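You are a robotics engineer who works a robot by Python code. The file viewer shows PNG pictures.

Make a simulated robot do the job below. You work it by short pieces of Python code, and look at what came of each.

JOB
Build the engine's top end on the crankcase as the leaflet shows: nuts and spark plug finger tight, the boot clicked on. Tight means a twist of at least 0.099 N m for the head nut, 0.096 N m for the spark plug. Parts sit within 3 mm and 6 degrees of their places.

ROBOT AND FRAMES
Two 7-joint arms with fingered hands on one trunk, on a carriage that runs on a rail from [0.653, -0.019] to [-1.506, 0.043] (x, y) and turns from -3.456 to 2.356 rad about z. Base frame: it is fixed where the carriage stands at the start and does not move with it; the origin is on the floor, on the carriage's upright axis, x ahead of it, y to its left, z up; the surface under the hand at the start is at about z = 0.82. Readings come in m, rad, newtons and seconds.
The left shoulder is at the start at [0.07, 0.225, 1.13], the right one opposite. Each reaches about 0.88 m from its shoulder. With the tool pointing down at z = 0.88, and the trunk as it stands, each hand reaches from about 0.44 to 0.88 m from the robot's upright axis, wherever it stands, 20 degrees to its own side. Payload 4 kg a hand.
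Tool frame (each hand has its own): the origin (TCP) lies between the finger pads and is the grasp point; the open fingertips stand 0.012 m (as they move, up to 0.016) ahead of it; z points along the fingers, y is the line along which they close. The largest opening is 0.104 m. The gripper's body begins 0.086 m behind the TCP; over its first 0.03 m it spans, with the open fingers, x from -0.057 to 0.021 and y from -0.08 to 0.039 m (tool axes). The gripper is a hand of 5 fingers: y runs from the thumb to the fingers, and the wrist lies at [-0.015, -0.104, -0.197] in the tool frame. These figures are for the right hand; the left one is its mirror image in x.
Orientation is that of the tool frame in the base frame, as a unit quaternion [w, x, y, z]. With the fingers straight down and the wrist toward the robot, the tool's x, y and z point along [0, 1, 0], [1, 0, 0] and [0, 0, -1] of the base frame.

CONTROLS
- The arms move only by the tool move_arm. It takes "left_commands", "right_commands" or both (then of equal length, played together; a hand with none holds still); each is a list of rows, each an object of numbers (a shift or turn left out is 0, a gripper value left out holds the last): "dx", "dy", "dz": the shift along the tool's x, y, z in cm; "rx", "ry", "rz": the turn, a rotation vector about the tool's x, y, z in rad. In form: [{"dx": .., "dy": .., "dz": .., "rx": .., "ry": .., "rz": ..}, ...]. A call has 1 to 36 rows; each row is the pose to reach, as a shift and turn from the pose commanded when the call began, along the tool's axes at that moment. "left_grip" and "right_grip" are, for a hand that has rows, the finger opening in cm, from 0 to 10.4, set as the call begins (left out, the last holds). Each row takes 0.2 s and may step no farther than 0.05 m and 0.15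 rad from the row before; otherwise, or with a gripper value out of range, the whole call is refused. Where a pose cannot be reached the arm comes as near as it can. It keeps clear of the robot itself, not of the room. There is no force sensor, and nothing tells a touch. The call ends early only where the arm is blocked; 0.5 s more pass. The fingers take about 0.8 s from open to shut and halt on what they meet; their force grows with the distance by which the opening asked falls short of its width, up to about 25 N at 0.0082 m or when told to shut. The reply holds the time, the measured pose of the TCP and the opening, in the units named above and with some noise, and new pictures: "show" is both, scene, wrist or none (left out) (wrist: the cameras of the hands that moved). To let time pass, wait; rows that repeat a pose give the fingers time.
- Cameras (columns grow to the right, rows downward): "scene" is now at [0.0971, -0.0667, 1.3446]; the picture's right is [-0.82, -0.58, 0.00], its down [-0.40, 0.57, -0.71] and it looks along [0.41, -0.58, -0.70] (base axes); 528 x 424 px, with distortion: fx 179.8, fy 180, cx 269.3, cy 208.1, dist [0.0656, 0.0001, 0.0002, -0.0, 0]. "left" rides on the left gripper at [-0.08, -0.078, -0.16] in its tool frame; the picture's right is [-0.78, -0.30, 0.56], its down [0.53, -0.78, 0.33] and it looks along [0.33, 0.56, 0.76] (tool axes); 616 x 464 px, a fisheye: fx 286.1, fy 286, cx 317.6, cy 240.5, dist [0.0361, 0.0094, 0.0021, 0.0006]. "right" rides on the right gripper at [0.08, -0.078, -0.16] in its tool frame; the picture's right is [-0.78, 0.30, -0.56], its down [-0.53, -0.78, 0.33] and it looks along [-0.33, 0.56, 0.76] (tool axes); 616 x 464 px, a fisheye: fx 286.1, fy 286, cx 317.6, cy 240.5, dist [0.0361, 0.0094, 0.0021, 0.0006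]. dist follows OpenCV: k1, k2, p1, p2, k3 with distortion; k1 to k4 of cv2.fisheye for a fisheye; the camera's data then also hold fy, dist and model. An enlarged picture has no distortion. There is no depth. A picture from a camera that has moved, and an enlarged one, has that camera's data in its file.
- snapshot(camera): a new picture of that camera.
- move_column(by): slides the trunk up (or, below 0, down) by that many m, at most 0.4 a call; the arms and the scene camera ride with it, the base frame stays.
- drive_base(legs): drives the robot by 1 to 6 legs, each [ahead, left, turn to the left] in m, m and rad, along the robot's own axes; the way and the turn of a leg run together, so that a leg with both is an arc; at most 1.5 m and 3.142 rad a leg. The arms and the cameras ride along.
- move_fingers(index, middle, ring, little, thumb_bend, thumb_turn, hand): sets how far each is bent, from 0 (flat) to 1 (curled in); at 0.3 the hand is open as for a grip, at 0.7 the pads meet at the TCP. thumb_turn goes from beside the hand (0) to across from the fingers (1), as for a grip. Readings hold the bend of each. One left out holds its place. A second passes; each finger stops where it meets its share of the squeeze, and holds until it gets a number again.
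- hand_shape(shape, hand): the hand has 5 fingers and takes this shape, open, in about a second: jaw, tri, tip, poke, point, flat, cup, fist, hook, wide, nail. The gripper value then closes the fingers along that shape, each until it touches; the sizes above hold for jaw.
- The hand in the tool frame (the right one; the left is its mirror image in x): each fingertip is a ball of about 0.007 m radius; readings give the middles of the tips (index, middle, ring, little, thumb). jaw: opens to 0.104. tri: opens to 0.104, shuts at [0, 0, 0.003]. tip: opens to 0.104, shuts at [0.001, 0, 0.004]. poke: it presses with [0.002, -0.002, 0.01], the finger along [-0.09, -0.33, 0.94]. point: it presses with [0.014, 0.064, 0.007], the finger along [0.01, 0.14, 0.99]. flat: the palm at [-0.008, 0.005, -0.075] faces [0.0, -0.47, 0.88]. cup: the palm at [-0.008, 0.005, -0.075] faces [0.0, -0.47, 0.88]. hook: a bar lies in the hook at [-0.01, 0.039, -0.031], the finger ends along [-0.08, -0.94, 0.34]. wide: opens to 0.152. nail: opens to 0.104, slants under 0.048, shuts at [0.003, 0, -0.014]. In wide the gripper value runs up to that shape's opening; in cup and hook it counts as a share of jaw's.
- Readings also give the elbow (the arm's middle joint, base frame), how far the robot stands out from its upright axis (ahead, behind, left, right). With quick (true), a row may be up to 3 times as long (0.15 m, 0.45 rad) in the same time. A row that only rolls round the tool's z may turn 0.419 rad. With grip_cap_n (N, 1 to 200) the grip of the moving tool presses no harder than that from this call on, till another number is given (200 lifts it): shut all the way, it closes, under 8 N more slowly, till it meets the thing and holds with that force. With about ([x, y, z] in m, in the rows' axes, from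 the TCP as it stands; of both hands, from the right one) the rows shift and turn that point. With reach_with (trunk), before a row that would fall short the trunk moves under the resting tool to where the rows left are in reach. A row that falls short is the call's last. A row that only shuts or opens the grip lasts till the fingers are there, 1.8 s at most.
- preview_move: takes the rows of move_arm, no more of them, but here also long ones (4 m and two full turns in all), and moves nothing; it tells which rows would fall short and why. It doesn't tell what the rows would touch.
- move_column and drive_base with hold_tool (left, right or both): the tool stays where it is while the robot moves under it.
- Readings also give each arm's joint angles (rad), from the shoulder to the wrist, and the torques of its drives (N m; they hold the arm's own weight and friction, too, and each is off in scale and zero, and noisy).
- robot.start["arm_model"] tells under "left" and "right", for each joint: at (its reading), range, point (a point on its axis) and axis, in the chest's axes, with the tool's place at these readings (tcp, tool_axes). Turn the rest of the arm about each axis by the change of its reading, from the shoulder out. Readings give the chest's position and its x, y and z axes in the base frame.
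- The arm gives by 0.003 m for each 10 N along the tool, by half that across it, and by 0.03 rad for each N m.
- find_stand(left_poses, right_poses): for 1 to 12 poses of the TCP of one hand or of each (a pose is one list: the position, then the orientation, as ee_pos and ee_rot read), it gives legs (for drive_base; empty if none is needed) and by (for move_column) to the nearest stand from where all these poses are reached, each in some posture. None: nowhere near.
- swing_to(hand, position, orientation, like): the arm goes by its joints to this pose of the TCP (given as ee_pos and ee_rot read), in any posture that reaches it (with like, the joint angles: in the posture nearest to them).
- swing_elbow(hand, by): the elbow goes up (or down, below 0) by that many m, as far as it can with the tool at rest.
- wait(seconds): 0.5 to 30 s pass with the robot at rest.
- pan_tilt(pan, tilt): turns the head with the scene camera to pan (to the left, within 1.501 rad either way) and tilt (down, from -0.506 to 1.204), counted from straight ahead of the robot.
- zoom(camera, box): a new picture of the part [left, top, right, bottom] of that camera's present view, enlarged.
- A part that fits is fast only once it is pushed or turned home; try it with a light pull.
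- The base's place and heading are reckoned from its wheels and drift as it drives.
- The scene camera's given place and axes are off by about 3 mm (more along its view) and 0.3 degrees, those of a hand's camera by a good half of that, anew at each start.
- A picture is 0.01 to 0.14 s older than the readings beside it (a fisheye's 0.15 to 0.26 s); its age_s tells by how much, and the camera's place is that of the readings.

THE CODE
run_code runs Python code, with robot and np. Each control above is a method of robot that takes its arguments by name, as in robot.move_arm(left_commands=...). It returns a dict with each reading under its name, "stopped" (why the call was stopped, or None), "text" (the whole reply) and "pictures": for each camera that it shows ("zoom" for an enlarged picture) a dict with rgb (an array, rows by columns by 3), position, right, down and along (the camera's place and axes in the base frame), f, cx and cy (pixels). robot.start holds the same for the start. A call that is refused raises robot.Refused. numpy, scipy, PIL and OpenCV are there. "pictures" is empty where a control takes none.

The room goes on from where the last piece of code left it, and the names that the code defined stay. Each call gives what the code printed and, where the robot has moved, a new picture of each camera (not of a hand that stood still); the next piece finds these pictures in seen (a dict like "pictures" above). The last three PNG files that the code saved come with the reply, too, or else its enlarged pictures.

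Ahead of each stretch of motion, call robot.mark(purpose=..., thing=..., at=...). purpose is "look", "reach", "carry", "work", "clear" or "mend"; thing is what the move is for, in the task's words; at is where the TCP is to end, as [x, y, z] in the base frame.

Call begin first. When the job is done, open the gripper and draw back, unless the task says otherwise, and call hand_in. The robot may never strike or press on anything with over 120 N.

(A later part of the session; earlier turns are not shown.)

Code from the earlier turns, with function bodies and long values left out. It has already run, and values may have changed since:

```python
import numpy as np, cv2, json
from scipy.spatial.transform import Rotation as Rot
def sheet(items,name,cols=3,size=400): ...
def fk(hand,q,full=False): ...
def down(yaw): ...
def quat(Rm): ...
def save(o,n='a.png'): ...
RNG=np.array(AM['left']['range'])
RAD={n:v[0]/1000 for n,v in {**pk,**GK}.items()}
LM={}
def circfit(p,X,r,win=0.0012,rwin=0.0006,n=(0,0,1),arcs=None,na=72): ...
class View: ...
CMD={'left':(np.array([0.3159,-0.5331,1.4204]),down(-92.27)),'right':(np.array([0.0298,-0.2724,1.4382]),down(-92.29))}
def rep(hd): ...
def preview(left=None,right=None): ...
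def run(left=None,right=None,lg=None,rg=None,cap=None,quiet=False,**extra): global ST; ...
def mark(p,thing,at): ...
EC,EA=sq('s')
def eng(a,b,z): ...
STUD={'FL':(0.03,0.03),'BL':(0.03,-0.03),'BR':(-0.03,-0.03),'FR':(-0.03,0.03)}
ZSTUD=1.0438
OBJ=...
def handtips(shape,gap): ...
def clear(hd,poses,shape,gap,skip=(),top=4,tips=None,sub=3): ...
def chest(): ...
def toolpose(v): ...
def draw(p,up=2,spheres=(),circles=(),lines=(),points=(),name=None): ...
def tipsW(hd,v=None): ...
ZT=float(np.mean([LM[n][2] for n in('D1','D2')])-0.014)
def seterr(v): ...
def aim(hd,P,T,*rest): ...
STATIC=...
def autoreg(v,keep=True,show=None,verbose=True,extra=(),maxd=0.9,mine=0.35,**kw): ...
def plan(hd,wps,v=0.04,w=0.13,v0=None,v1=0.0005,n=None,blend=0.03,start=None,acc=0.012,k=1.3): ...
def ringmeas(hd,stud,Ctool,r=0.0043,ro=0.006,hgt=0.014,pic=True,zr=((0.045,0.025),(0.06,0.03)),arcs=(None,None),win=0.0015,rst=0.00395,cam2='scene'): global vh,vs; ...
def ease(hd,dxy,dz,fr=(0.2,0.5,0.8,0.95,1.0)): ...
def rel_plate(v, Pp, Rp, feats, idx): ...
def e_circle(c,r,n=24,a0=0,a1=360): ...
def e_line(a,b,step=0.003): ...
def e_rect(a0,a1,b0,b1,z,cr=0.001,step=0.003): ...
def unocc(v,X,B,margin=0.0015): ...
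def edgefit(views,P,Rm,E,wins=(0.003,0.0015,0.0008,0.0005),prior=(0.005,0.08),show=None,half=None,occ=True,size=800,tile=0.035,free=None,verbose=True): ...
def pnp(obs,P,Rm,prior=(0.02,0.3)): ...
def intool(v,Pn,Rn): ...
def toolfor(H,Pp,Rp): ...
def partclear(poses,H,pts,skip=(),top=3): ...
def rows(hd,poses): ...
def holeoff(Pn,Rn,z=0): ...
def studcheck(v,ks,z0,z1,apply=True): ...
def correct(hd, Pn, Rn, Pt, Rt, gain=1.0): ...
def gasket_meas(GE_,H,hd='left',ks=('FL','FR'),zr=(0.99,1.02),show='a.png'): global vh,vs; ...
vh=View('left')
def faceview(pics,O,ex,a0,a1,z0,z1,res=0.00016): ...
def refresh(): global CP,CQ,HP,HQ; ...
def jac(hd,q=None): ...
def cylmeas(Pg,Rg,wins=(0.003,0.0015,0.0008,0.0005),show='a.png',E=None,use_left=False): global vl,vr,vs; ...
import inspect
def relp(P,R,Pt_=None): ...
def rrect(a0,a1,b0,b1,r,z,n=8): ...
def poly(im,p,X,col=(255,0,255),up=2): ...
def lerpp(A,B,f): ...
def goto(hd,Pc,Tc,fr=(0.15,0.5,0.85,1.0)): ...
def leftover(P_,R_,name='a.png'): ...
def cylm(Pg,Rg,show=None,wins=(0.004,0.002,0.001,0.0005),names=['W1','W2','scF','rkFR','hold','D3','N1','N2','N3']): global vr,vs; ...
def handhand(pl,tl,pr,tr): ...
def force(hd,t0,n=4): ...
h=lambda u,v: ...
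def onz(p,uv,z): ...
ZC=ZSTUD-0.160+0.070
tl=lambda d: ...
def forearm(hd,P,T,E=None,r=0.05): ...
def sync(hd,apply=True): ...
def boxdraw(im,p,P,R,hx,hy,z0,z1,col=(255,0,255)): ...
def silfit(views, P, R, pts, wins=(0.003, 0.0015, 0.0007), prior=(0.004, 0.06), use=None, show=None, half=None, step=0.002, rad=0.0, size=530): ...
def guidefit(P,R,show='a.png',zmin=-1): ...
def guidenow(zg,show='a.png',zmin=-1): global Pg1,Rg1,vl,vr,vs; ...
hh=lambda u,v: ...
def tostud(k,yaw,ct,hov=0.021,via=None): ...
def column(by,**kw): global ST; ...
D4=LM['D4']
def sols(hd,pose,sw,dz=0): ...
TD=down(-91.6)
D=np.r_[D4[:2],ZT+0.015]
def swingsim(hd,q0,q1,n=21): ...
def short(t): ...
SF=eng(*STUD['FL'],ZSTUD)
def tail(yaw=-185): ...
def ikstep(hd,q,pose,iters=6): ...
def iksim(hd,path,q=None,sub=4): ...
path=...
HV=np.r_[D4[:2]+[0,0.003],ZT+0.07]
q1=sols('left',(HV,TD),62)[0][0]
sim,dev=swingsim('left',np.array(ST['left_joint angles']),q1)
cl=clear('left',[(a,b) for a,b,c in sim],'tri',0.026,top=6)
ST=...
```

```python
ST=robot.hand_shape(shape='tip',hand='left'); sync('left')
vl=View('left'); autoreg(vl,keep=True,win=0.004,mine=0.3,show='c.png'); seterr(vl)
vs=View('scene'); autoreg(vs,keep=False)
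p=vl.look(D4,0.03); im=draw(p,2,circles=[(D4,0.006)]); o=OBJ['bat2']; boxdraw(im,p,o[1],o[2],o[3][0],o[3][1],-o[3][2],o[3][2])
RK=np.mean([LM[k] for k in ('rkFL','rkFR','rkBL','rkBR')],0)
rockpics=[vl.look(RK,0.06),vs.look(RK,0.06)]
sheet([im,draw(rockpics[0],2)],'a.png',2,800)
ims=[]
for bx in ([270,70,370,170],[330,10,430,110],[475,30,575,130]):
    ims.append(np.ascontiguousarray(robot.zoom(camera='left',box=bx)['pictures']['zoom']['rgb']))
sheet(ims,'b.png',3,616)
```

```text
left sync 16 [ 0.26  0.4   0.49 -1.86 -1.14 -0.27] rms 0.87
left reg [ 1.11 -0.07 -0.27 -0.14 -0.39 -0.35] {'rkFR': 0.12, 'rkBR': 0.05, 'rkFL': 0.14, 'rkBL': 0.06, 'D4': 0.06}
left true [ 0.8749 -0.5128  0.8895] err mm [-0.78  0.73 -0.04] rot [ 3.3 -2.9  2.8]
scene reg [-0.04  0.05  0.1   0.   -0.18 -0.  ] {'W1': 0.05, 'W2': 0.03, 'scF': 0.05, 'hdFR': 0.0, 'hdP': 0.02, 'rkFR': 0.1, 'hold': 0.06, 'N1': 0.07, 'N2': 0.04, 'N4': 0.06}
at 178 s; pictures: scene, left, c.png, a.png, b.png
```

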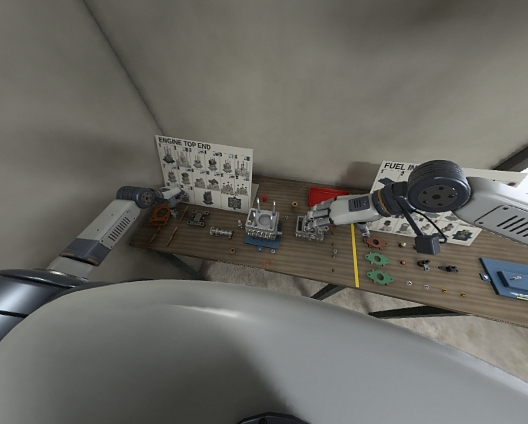

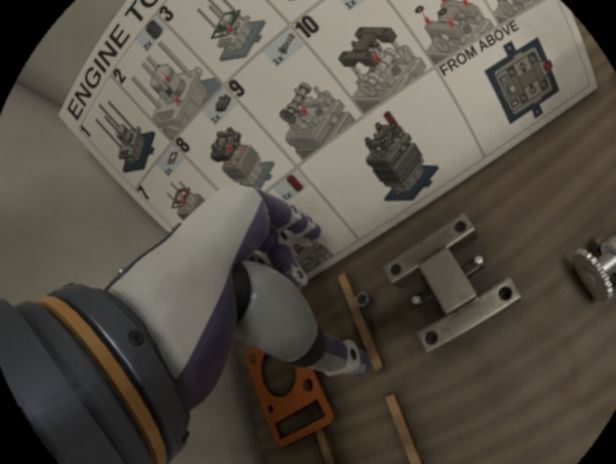

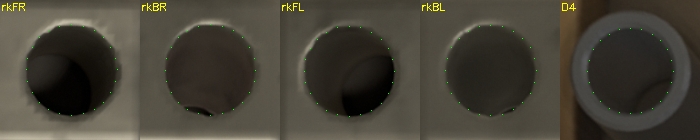

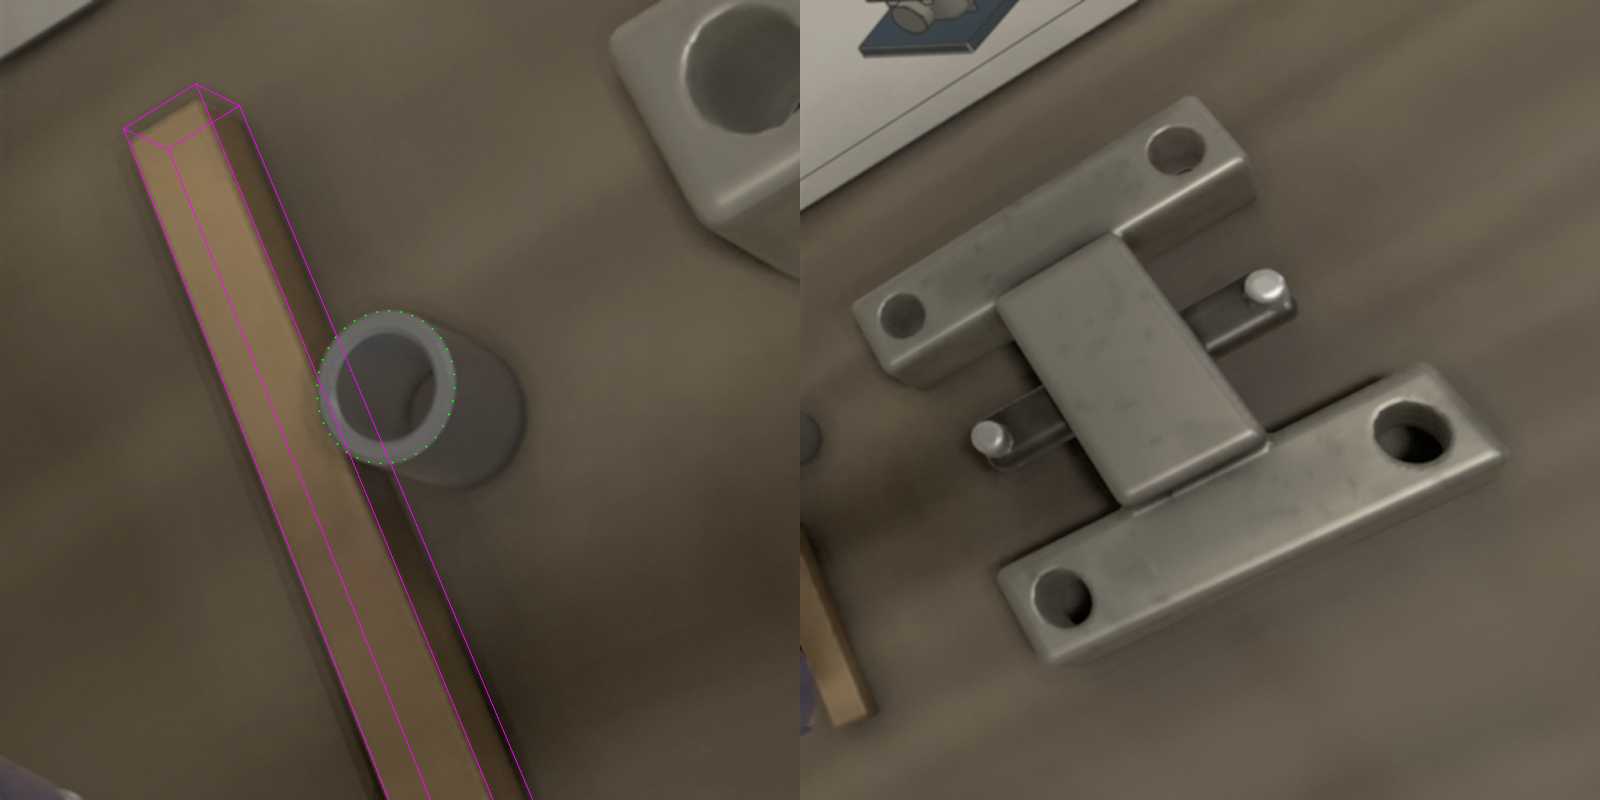

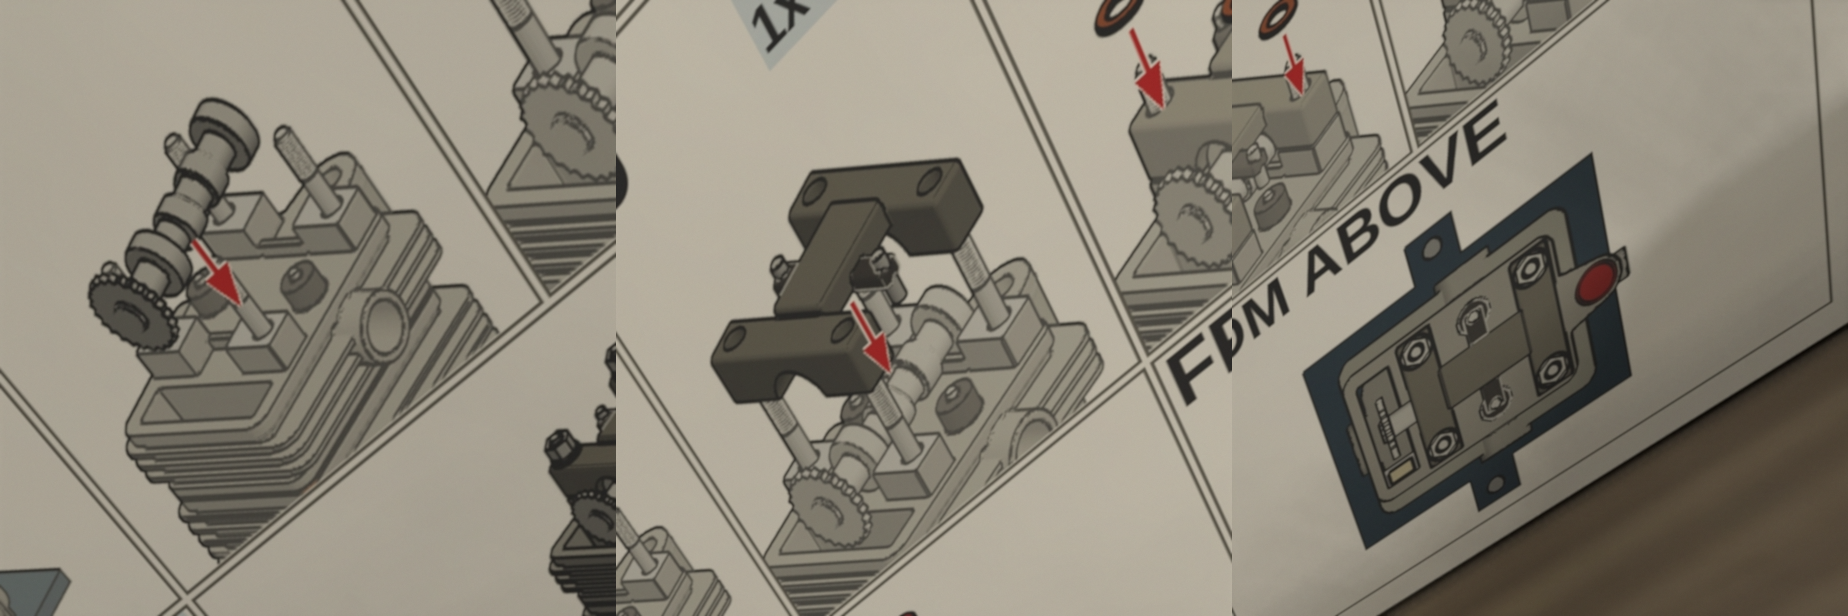

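```python
c,r,q=circfit(vl.look(D4,0.012),D4,RAD['D4'],win=0.001,rwin=0.0003); print((c-D4)*1000)
D=np.r_[c[:2],ZT+0.0148]
path=plan('left',[aim('left',D,TD)],v=0.016,v0=0.003,acc=0.005); print(len(path))
run(left=path+path[-1:],lg=2.8)
print(ST['left_fingertips'])
vl=View('left'); autoreg(vl,keep=False,win=0.004,mine=0.3); P,T=seterr(vl); print(np.round(T.T@(D4-P)*1000,2),np.round((tipsW('left',vl)[[0,4]]-np.r_[D4[:2],ZT])*1000,1))
save(draw(vl.look(D4,0.025),1,circles=[(D4,0.006)]),'a.png')
```

```text
[-0.0177  0.0659  0.    ]
7
t 179.6
left at [ 0.8756 -0.5168  0.8347] err mm [-0.6  0.8  0.8] rot mrad [3.4 5.1 2.7] gap 0.0248 q [-0.044, 0.757, -0.045, 1.346, 0.894, -0.696, -0.175] elbow [0.8572, -0.1088, 1.12] chest z 1.3678
  > left joints allow a turn about the tool's z of: [1.396, -2.967]
[[-0.0007, 0.0195, 0.0044], [0.0095, -0.0033, -0.047], [0.0243, -0.0071, -0.0556], [0.0361, -0.0075, -0.0611], [0.0007, -0.0195, 0.0031]]
left reg [ 0.5   0.18 -0.44 -0.05 -0.28 -0.64] {'rkFR': 0.12, 'rkBR': 0.08, 'rkFL': 0.11, 'rkBL': 0.04, 'D4': 0.05}
left true [ 0.8761 -0.5169  0.8337] err mm [-0.14  0.78 -0.22] rot [4.8 2.9 4.4]
[-0.61  0.13  0.76] [[ -0.6 -19.4  10.2]
 [  1.8  19.6  11.5]]
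at 180 s; pictures: scene, left, a.png
```

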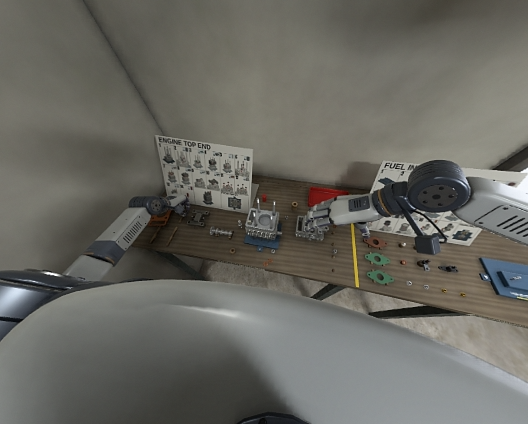

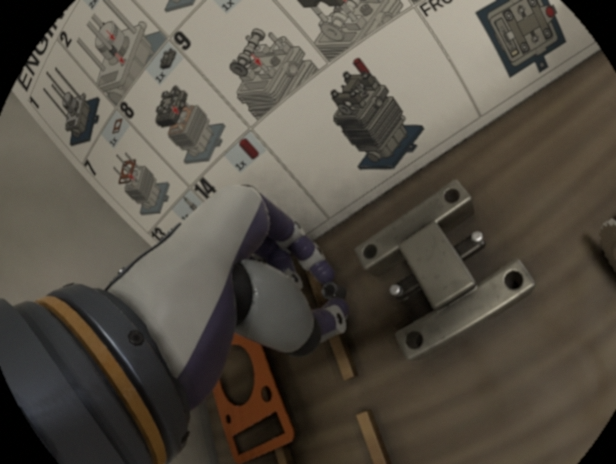

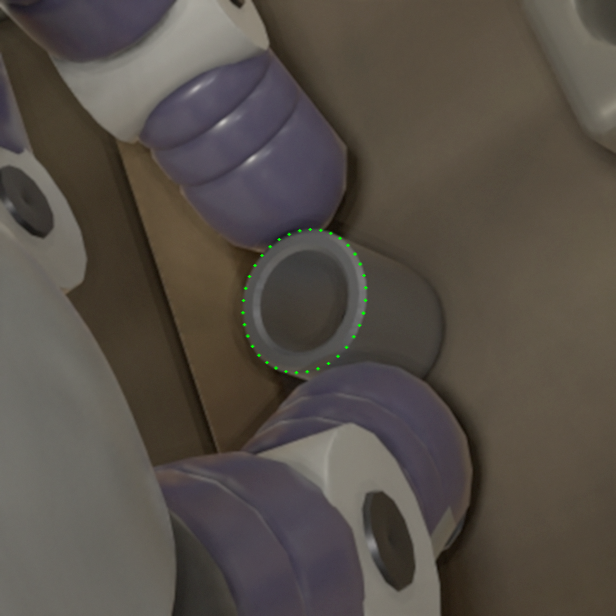

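```python
run(left=[CMD['left']],lg=0,cap=5)
print(ST['left_fingertips'])
vl=View('left'); P,T=toolpose(vl)
C0=P+T@np.array([0,0,0.0007]); p=vl.look(C0,0.02); c,r,q=circfit(p,C0,0.0043,win=0.003,rwin=0.0003); CT=T.T@(c-P); print(np.round(CT*1000,2),r)
save(draw(p,1,circles=[(c,0.0043),(c,0.006),(c-[0,0,0.014],0.006)]),'a.png')
STATIC.remove('D4'); OBJ.pop('D4',None)
def marg(Q): return np.round(np.minimum(Q-RNG[:,0],RNG[:,1]-Q).min(0),2)
for yaw in (-185,-160):
    path=tostud('FL',yaw,CT,via=np.array([0.66,-0.46,1.09])); Q,w=iksim('left',path+[(path[-1][0]-[0,0,0.058],path[-1][1])])
    print(yaw,len(path),w,np.round(Q[-2],2),np.round(Q[-1],2),marg(Q),'max q2',Q[:,1].max().round(2),clear('left',path[2:],'tip',0.012,top=3)); print(short(preview(left=path+[(path[-1][0]-[0,0,0.058],path[-1][1])])))
```

```text
t 181.2
left at [ 0.8755 -0.5168  0.8351] err mm [-0.7  0.8  1.2] rot mrad [3.4 5.1 4.7] gap 0.0025 q [-0.044, 0.757, -0.044, 1.347, 0.894, -0.696, -0.175] elbow [0.855, -0.107, 1.1194] chest z 1.3679
  > left joints allow a turn about the tool's z of: [1.396, -2.967]
[[-0.0012, 0.0115, 0.0047], [0.0088, -0.0034, -0.0532], [0.0251, -0.0071, -0.0621], [0.0365, -0.008, -0.0674], [0.0002, -0.0097, 0.0035]]
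[-0.52  1.25  0.7 ] 0.0041166263091332676
-185 19 0.0 [ 0.53  0.71 -0.57  2.03  1.41 -1.51 -0.74] [ 0.43  0.7  -0.61  1.95  1.33 -1.42 -0.85] [1.   1.1  1.96 0.46 1.33 0.48 2.15] max q2 1.07 [(12.8, 'studFL', 'f0'), (40.6, 'rocker', 'f0'), (40.9, 'studFR', 'f0')]
every row is in reach
-160 17 0.0 [ 0.41  0.75 -0.52  2.19  1.15 -1.38 -0.3 ] [ 0.31  0.74 -0.56  2.11  1.07 -1.26 -0.39] [0.98 1.14 2.   0.31 1.53 0.62 2.61] max q2 1.07 [(12.9, 'studFL', 'f0'), (38.4, 'rocker', 'f0'), (41.7, 'studFR', 'f0')]
every row is in reach
at 181 s; pictures: scene, left, a.png
```

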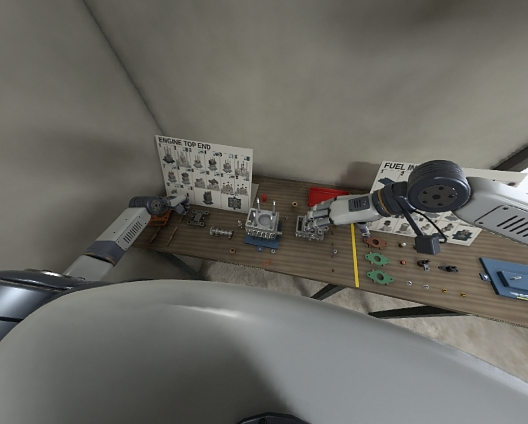

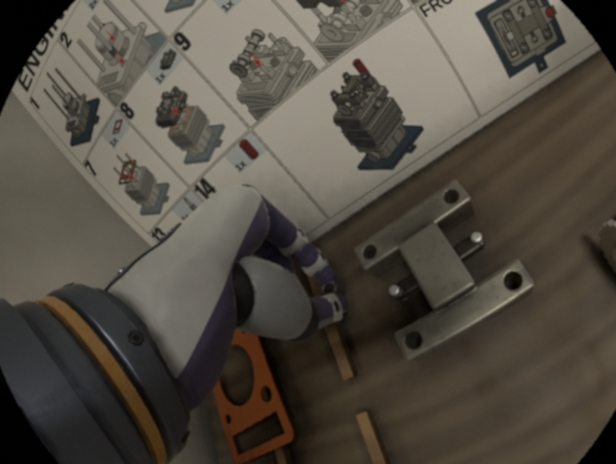

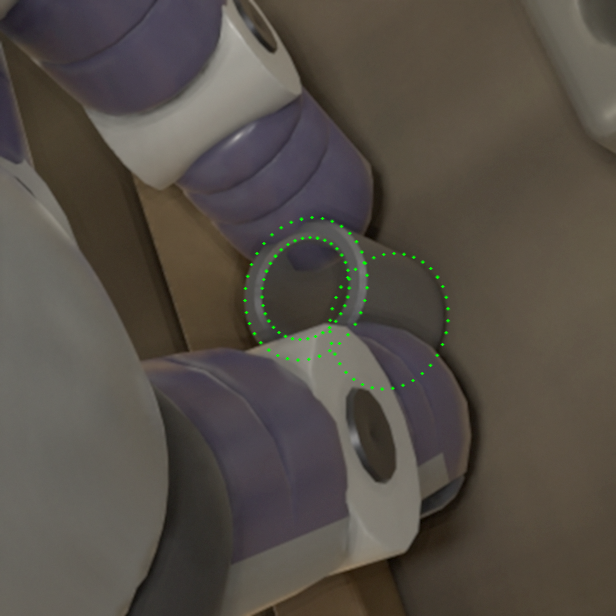

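```python
path=tostud('FL',-180,CT,via=np.array([0.66,-0.46,1.09]))
mark('carry','dowel',eng(*STUD['FL'],ZSTUD-0.037))
run(left=path+path[-1:])
print(ST['left_fingertips'])
off,ct=ringmeas('left','FL',CT)
```

```text
t 185.4
left at [ 0.5197 -0.4377  1.067 ] err mm [ 2.6 -2.1  1.6] rot mrad [1.4 4.2 1.4] gap 0.0057 q [0.51, 0.73, -0.562, 2.053, 1.374, -1.468, -0.663] elbow [0.8358, -0.239, 1.1483] chest z 1.3675
  > left joints allow a turn about the tool's z of: [2.967, -1.745]
[[-0.0012, 0.0109, 0.0043], [0.0082, -0.003, -0.0537], [0.025, -0.0062, -0.0605], [0.0357, -0.0074, -0.0667], [-0.0006, -0.0108, 0.0033]]
left true [ 0.5184 -0.4364  1.0655] err mm [ 1.31 -0.78  0.08] rot [-1.1  2.7  2.5]
stud-map [-0.04 -0.12  0.  ] r 3.87 3.97 ring r 4.21 4.26 miss 0.15 in tool [-0.22  0.83 -0.02] lat -2.58 -0.98 OFFSET [ 1.7  -1.94] top over stud 21.31
at 185 s; pictures: scene, left, c.png, a.png
```

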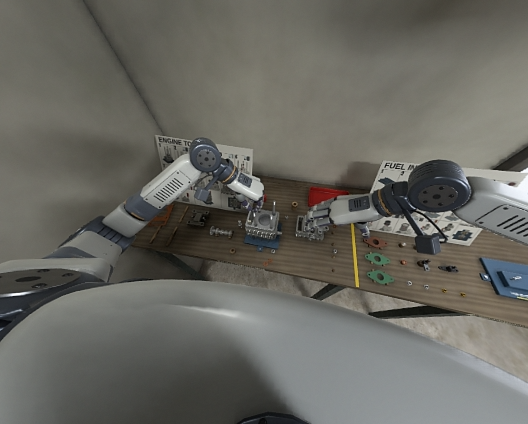

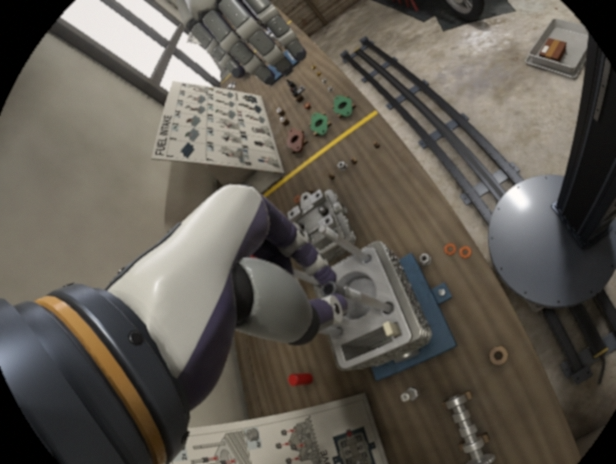

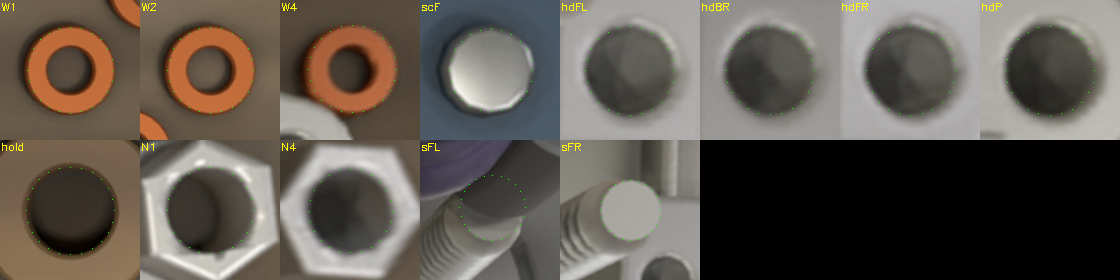

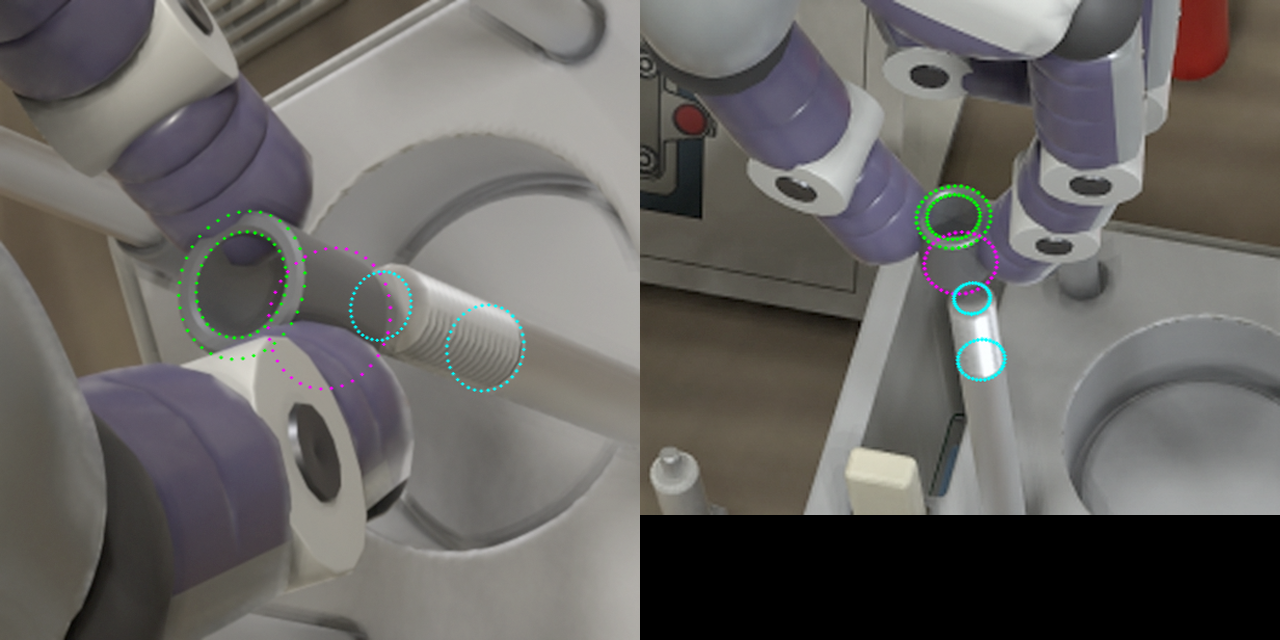

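```python
def cylpts(r,z0,z1,n=24): return np.array([[r*np.cos(t),r*np.sin(t),z] for z in (z0,z1) for t in np.arange(n)*2*np.pi/n])
DE=e_circle([0,0,0],0.0042) if False else None
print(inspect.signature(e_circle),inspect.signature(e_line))
P,T=toolpose(vh); Ct=P+T@ct
ims=[]
vr=View('right'); autoreg(vr,keep=False,win=0.004,verbose=False)
for v in (vh,vs,vr):
    ims.append(draw(v.look(Ct-[0,0,0.009],0.012),2,circles=[(Ct,0.006),(Ct-[0,0,0.014],0.006,None,(255,0,255))]))
sheet(ims,'a.png',3,600)
```

```text
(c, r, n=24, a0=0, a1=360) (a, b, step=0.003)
at 185 s; pictures: a.png
```

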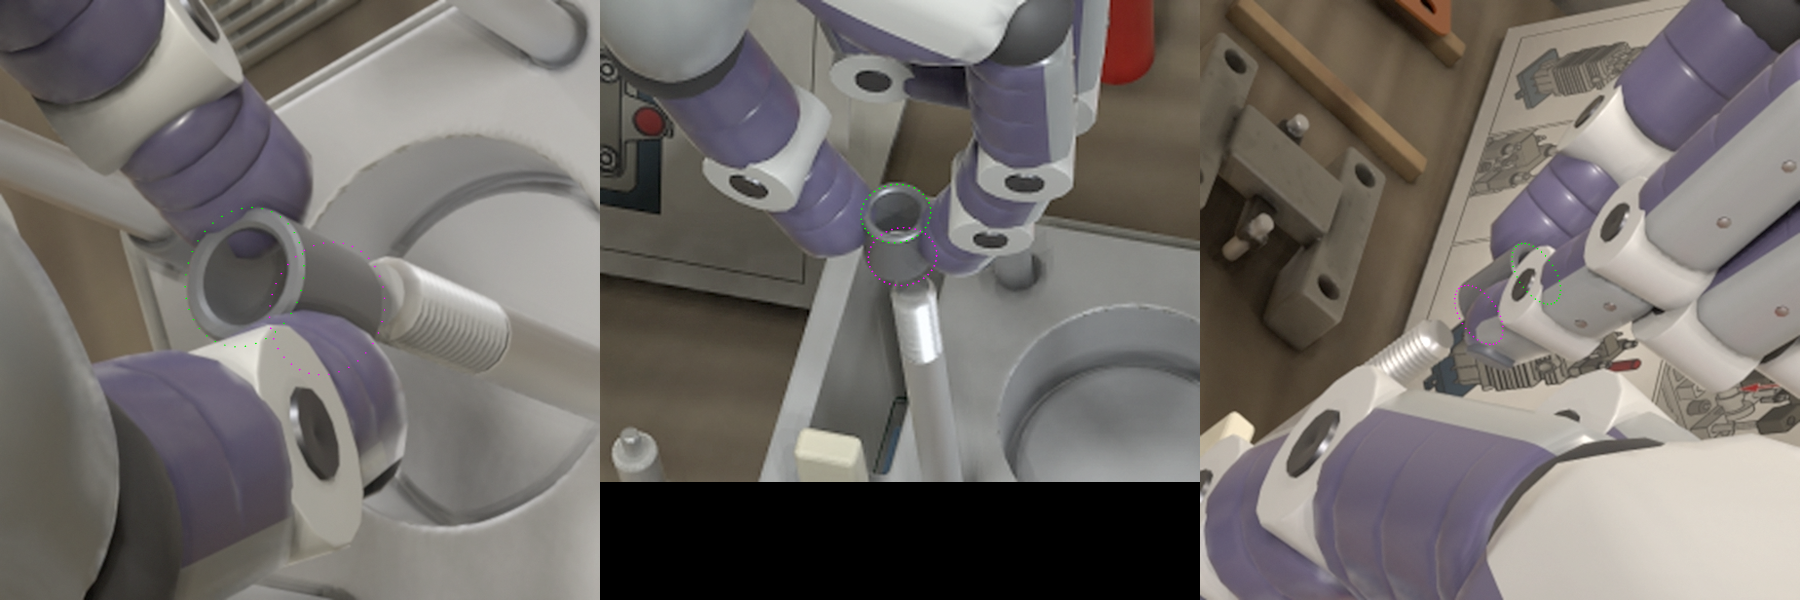

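```python
run(left=ease('left',(-0.0013,0.0013),-0.0037,fr=(0.3,0.8,1.0,1.0))); off,ct=ringmeas('left','FL',ct)
```

```text
t 186.5
left at [ 0.5151 -0.4363  1.0618] err mm [-0.7 -2.   0.1] rot mrad [1.4 4.2 1.4] gap 0.0054 q [0.501, 0.724, -0.569, 2.054, 1.36, -1.459, -0.663] elbow [0.8337, -0.2381, 1.1437] chest z 1.3675
  > left joints allow a turn about the tool's z of: [2.967, -2.094]
left true [ 0.5154 -0.4345  1.061 ] err mm [-0.36 -0.17 -0.73] rot [-1.9  2.1  2.4]
stud-map [ 0.   -0.14  0.  ] r 3.87 3.97 ring r 4.21 4.3 miss 0.13 in tool [-0.21  0.85  0.03] lat 0.92 1.26 OFFSET [-1.33 -0.02] top over stud 16.75
at 187 s; pictures: scene, left, c.png, a.png
```

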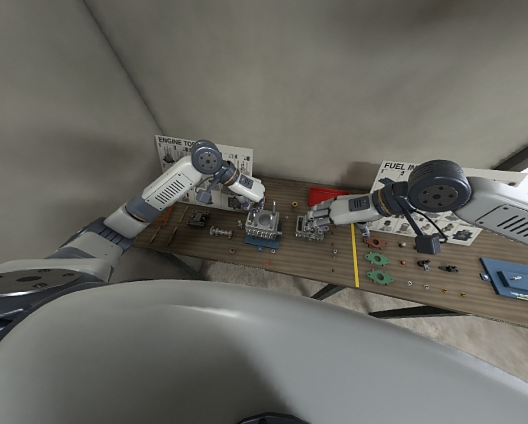

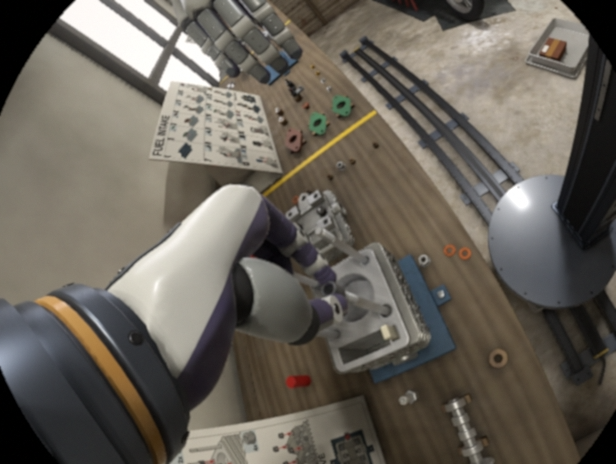

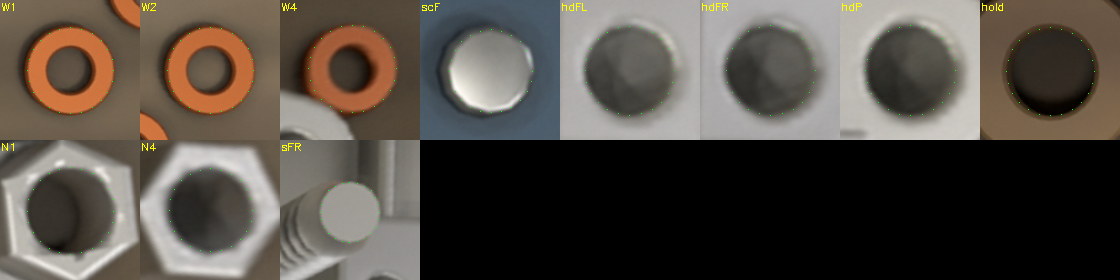

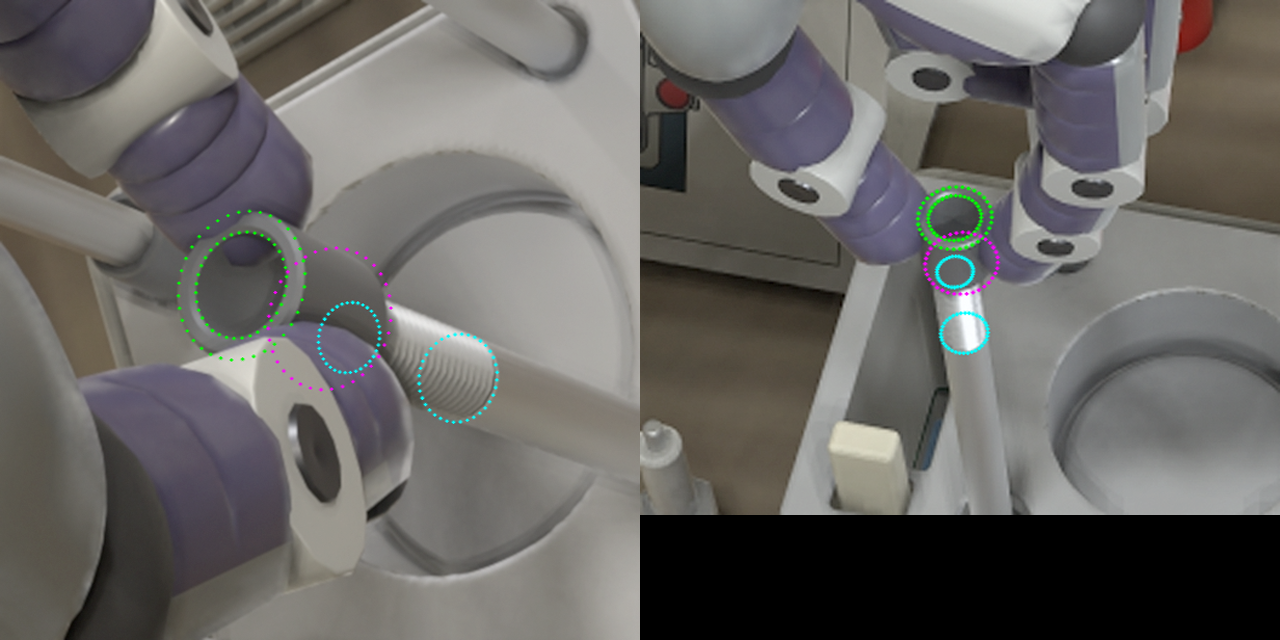

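```python
run(left=ease('left',(0.0004,0.0),-0.008,fr=(0.1,0.3,0.55,0.8,1.0,1.0))); print(ST['left_fingertips']); off,ct2=ringmeas('left','FL',ct)
```

```text
t 187.8
left at [ 0.5163 -0.4363  1.0527] err mm [ 0.1 -2.  -1. ] rot mrad [1.4 4.2 1.4] gap 0.0041 q [0.485, 0.728, -0.572, 2.046, 1.353, -1.445, -0.679] elbow [0.8336, -0.2348, 1.1455] chest z 1.3675
  > left joints allow a turn about the tool's z of: [2.967, -2.269]
[[-0.0012, 0.0109, 0.0043], [0.0082, -0.003, -0.0537], [0.025, -0.0062, -0.0605], [0.0353, -0.0076, -0.0662], [-0.0004, -0.0124, 0.0041]]
left true [ 0.5163 -0.4343  1.0542] err mm [0.15 0.02 0.5 ] rot [-1.   1.7  2.2]
stud-map [-0.04 -0.01  0.  ] r 3.95 3.97 ring r 4.18 4.35 miss 0.12 in tool [-0.51  0.63  0.6 ] lat 0.23 -0.07 OFFSET [-0.03  0.29] top over stud 9.4
at 188 s; pictures: scene, left, c.png, a.png
```

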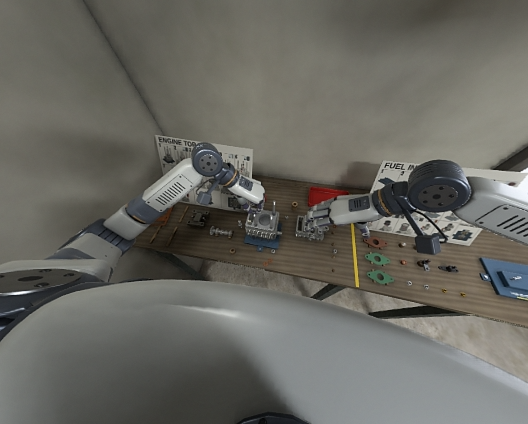

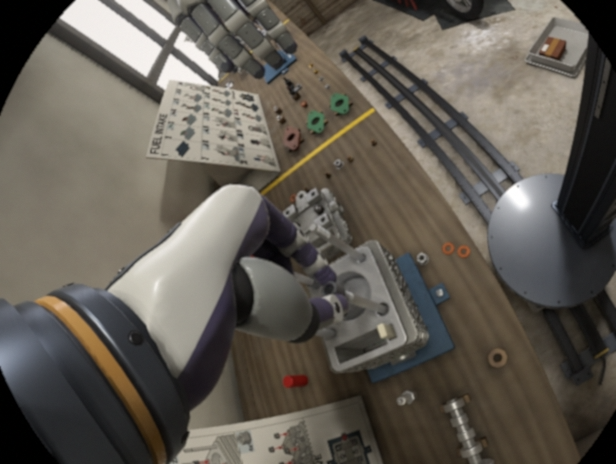

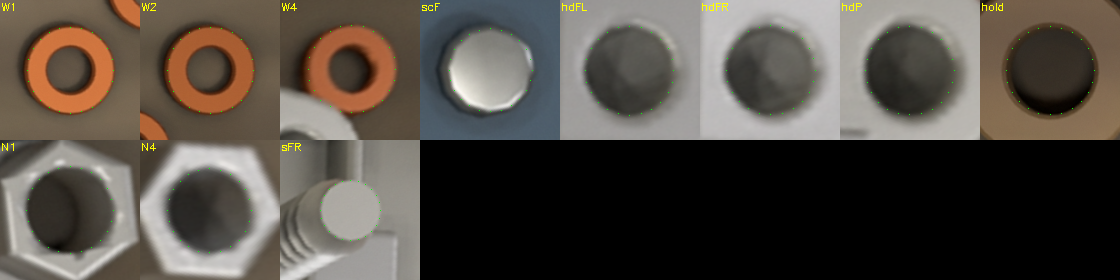

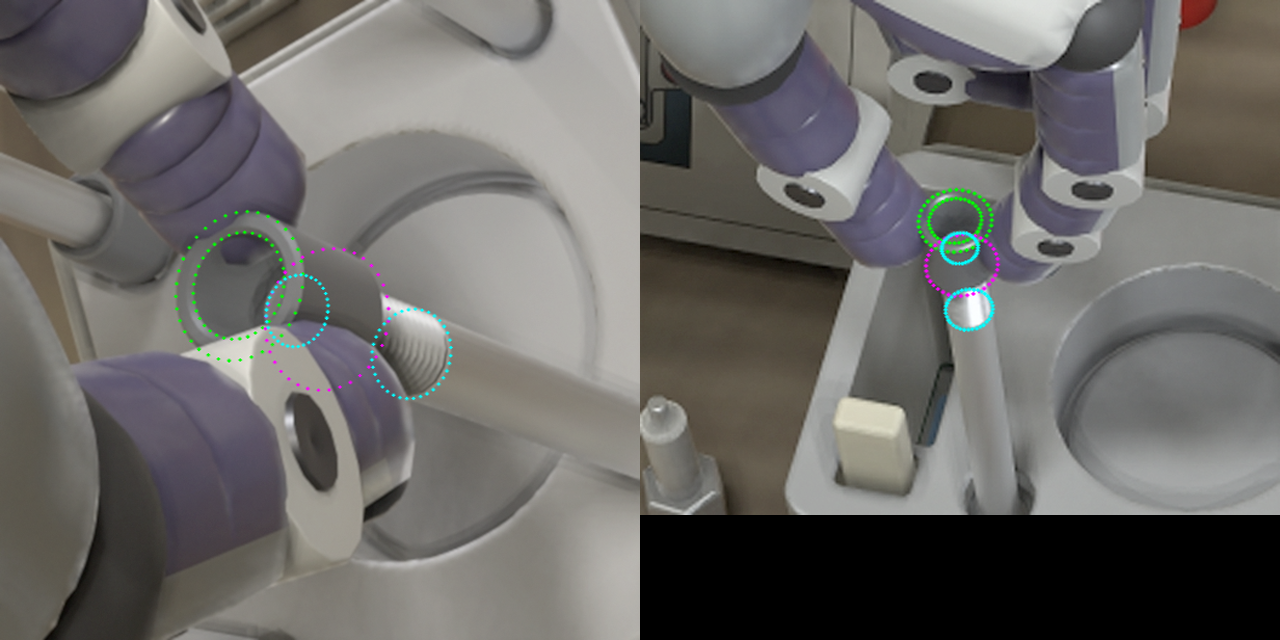

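```python
P,T=CMD['left']
pl=plan('left',[(P+[0,0,-0.038],T)],n=8,v0=0.002,acc=0.003)
TN=down(EA); PN=eng(-0.150,-0.036,0.908)
pr=plan('right',[(PN+[-0.015,0.01,0.06],TN,0.04),(PN,TN)],v=0.04,v0=0.004)
print(len(pr),clear('right',pr,'wide',0.135,tips=np.array(ST['right_fingertips'])),short(preview(left=pl,right=pr)))
Q,w=iksim('right',pr); print(np.round(Q[-1],2),marg(Q))
print(min(handhand(pl[-1],handtips('tip',0.026),b,np.array(ST['right_fingertips'])) for b in pr))
if run(left=pl,right=pr):
    mark('clear','dowel',CMD['left'][0]+[0,0,0.06])
    run(left=[CMD['left']],lg=2.6,cap=200)
    vl=View('left'); vs=View('scene')
    sheet([draw(vl.look(eng(0,0,ZC),0.06),2),draw(vs.look(eng(-0.02,0,ZC),0.075),2)],'a.png',2,800)
```

```text
Traceback (most recent call last):
  File "code152", line 6, in <module>
    print(len(pr),clear('right',pr,'wide',0.135,tips=np.array(ST['right_fingertips'])),short(preview(left=pl,right=pr)))
                                                                                             ~~~~~~~^^^^^^^^^^^^^^^^^^
  File "code21", line 41, in preview
    r=robot.preview_move(**kw); return r['text']
Refused: give rows for one hand, or as many for the one as for the other
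at 188 s; pictures: none, as the robot has not moved
```

```python
def preview(left=None,right=None):
    PS={hd:list(ps) for hd,ps in(('left',left),('right',right)) if ps}; N=max(len(p) for p in PS.values())
    return robot.preview_move(**{hd+'_commands':rows(hd,(ps+[ps[-1]]*(N-len(ps)))[:36]) for hd,ps in PS.items()})['text']
pl=plan('left',[(P+[0,0,-0.038],T)],n=len(pr),v0=0.002,acc=0.003)
cl=clear('right',pr,'wide',0.135,tips=np.array(ST['right_fingertips'])); pv=short(preview(left=pl,right=pr)); print(len(pr),cl,pv)
Q,w=iksim('right',pr); print(np.round(Q[-1],2),marg(Q))
hh_=min(handhand(pl[-1],handtips('tip',0.026),b,np.array(ST['right_fingertips'])) for b in pr); print(hh_)
if 'every row' in pv and cl[0][0]>5 and hh_[0]>20 and run(left=pl,right=pr):
    mark('clear','dowel',CMD['left'][0]+[0,0,0.06])
    run(left=[CMD['left']],lg=2.6,cap=200)
    vl=View('left'); vs=View('scene')
    sheet([draw(vl.look(eng(0,0,ZC),0.06),2),draw(vs.look(eng(-0.02,0,ZC),0.075),2)],'a.png',2,800)
```

```text
11 [(18.1, 'cylinder', 'f1'), (32.3, 'cyltop', 'f1'), (34.9, 'studBR', 'f0'), (38.3, 'headtop', 'thumb')] every row is in reach
[ 0.96  0.57 -1.47  1.5   1.56 -0.82 -0.87] [1.78 0.97 1.1  0.24 1.25 0.99 2.13]
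(np.float64(93.5), 'f1', 'f0')
t 191.2
left at [ 0.5156 -0.4348  1.0158] err mm [-0.6 -0.5  0.1] rot mrad [1.4 4.2 1.4] gap 0.004 q [0.424, 0.721, -0.602, 1.997, 1.306, -1.379, -0.75] elbow [0.835, -0.2234, 1.1342] chest z 1.3682
right at [ 0.3343 -0.4949  0.9086] err mm [0.1 0.7 0.6] rot mrad [-1.4  1.4  3.8] gap 0.1351 q [0.944, 0.578, -1.447, 1.503, 1.553, -0.834, -0.876] elbow [-0.004, -0.3075, 1.1989] chest z 1.3682
  > left joints allow a turn about the tool's z of: [2.967, -2.443]
  > right joints allow a turn about the tool's z of: [2.793, -2.443]
t 192.5
left at [ 0.5156 -0.4348  1.0159] err mm [-0.6 -0.5  0.2] rot mrad [1.4 4.2 1.4] gap 0.0265 q [0.424, 0.719, -0.602, 1.997, 1.306, -1.379, -0.75] elbow [0.835, -0.2234, 1.1342] chest z 1.3682
  > left joints allow a turn about the tool's z of: [2.967, -2.443]
at 193 s; pictures: scene, right, left, a.png
```

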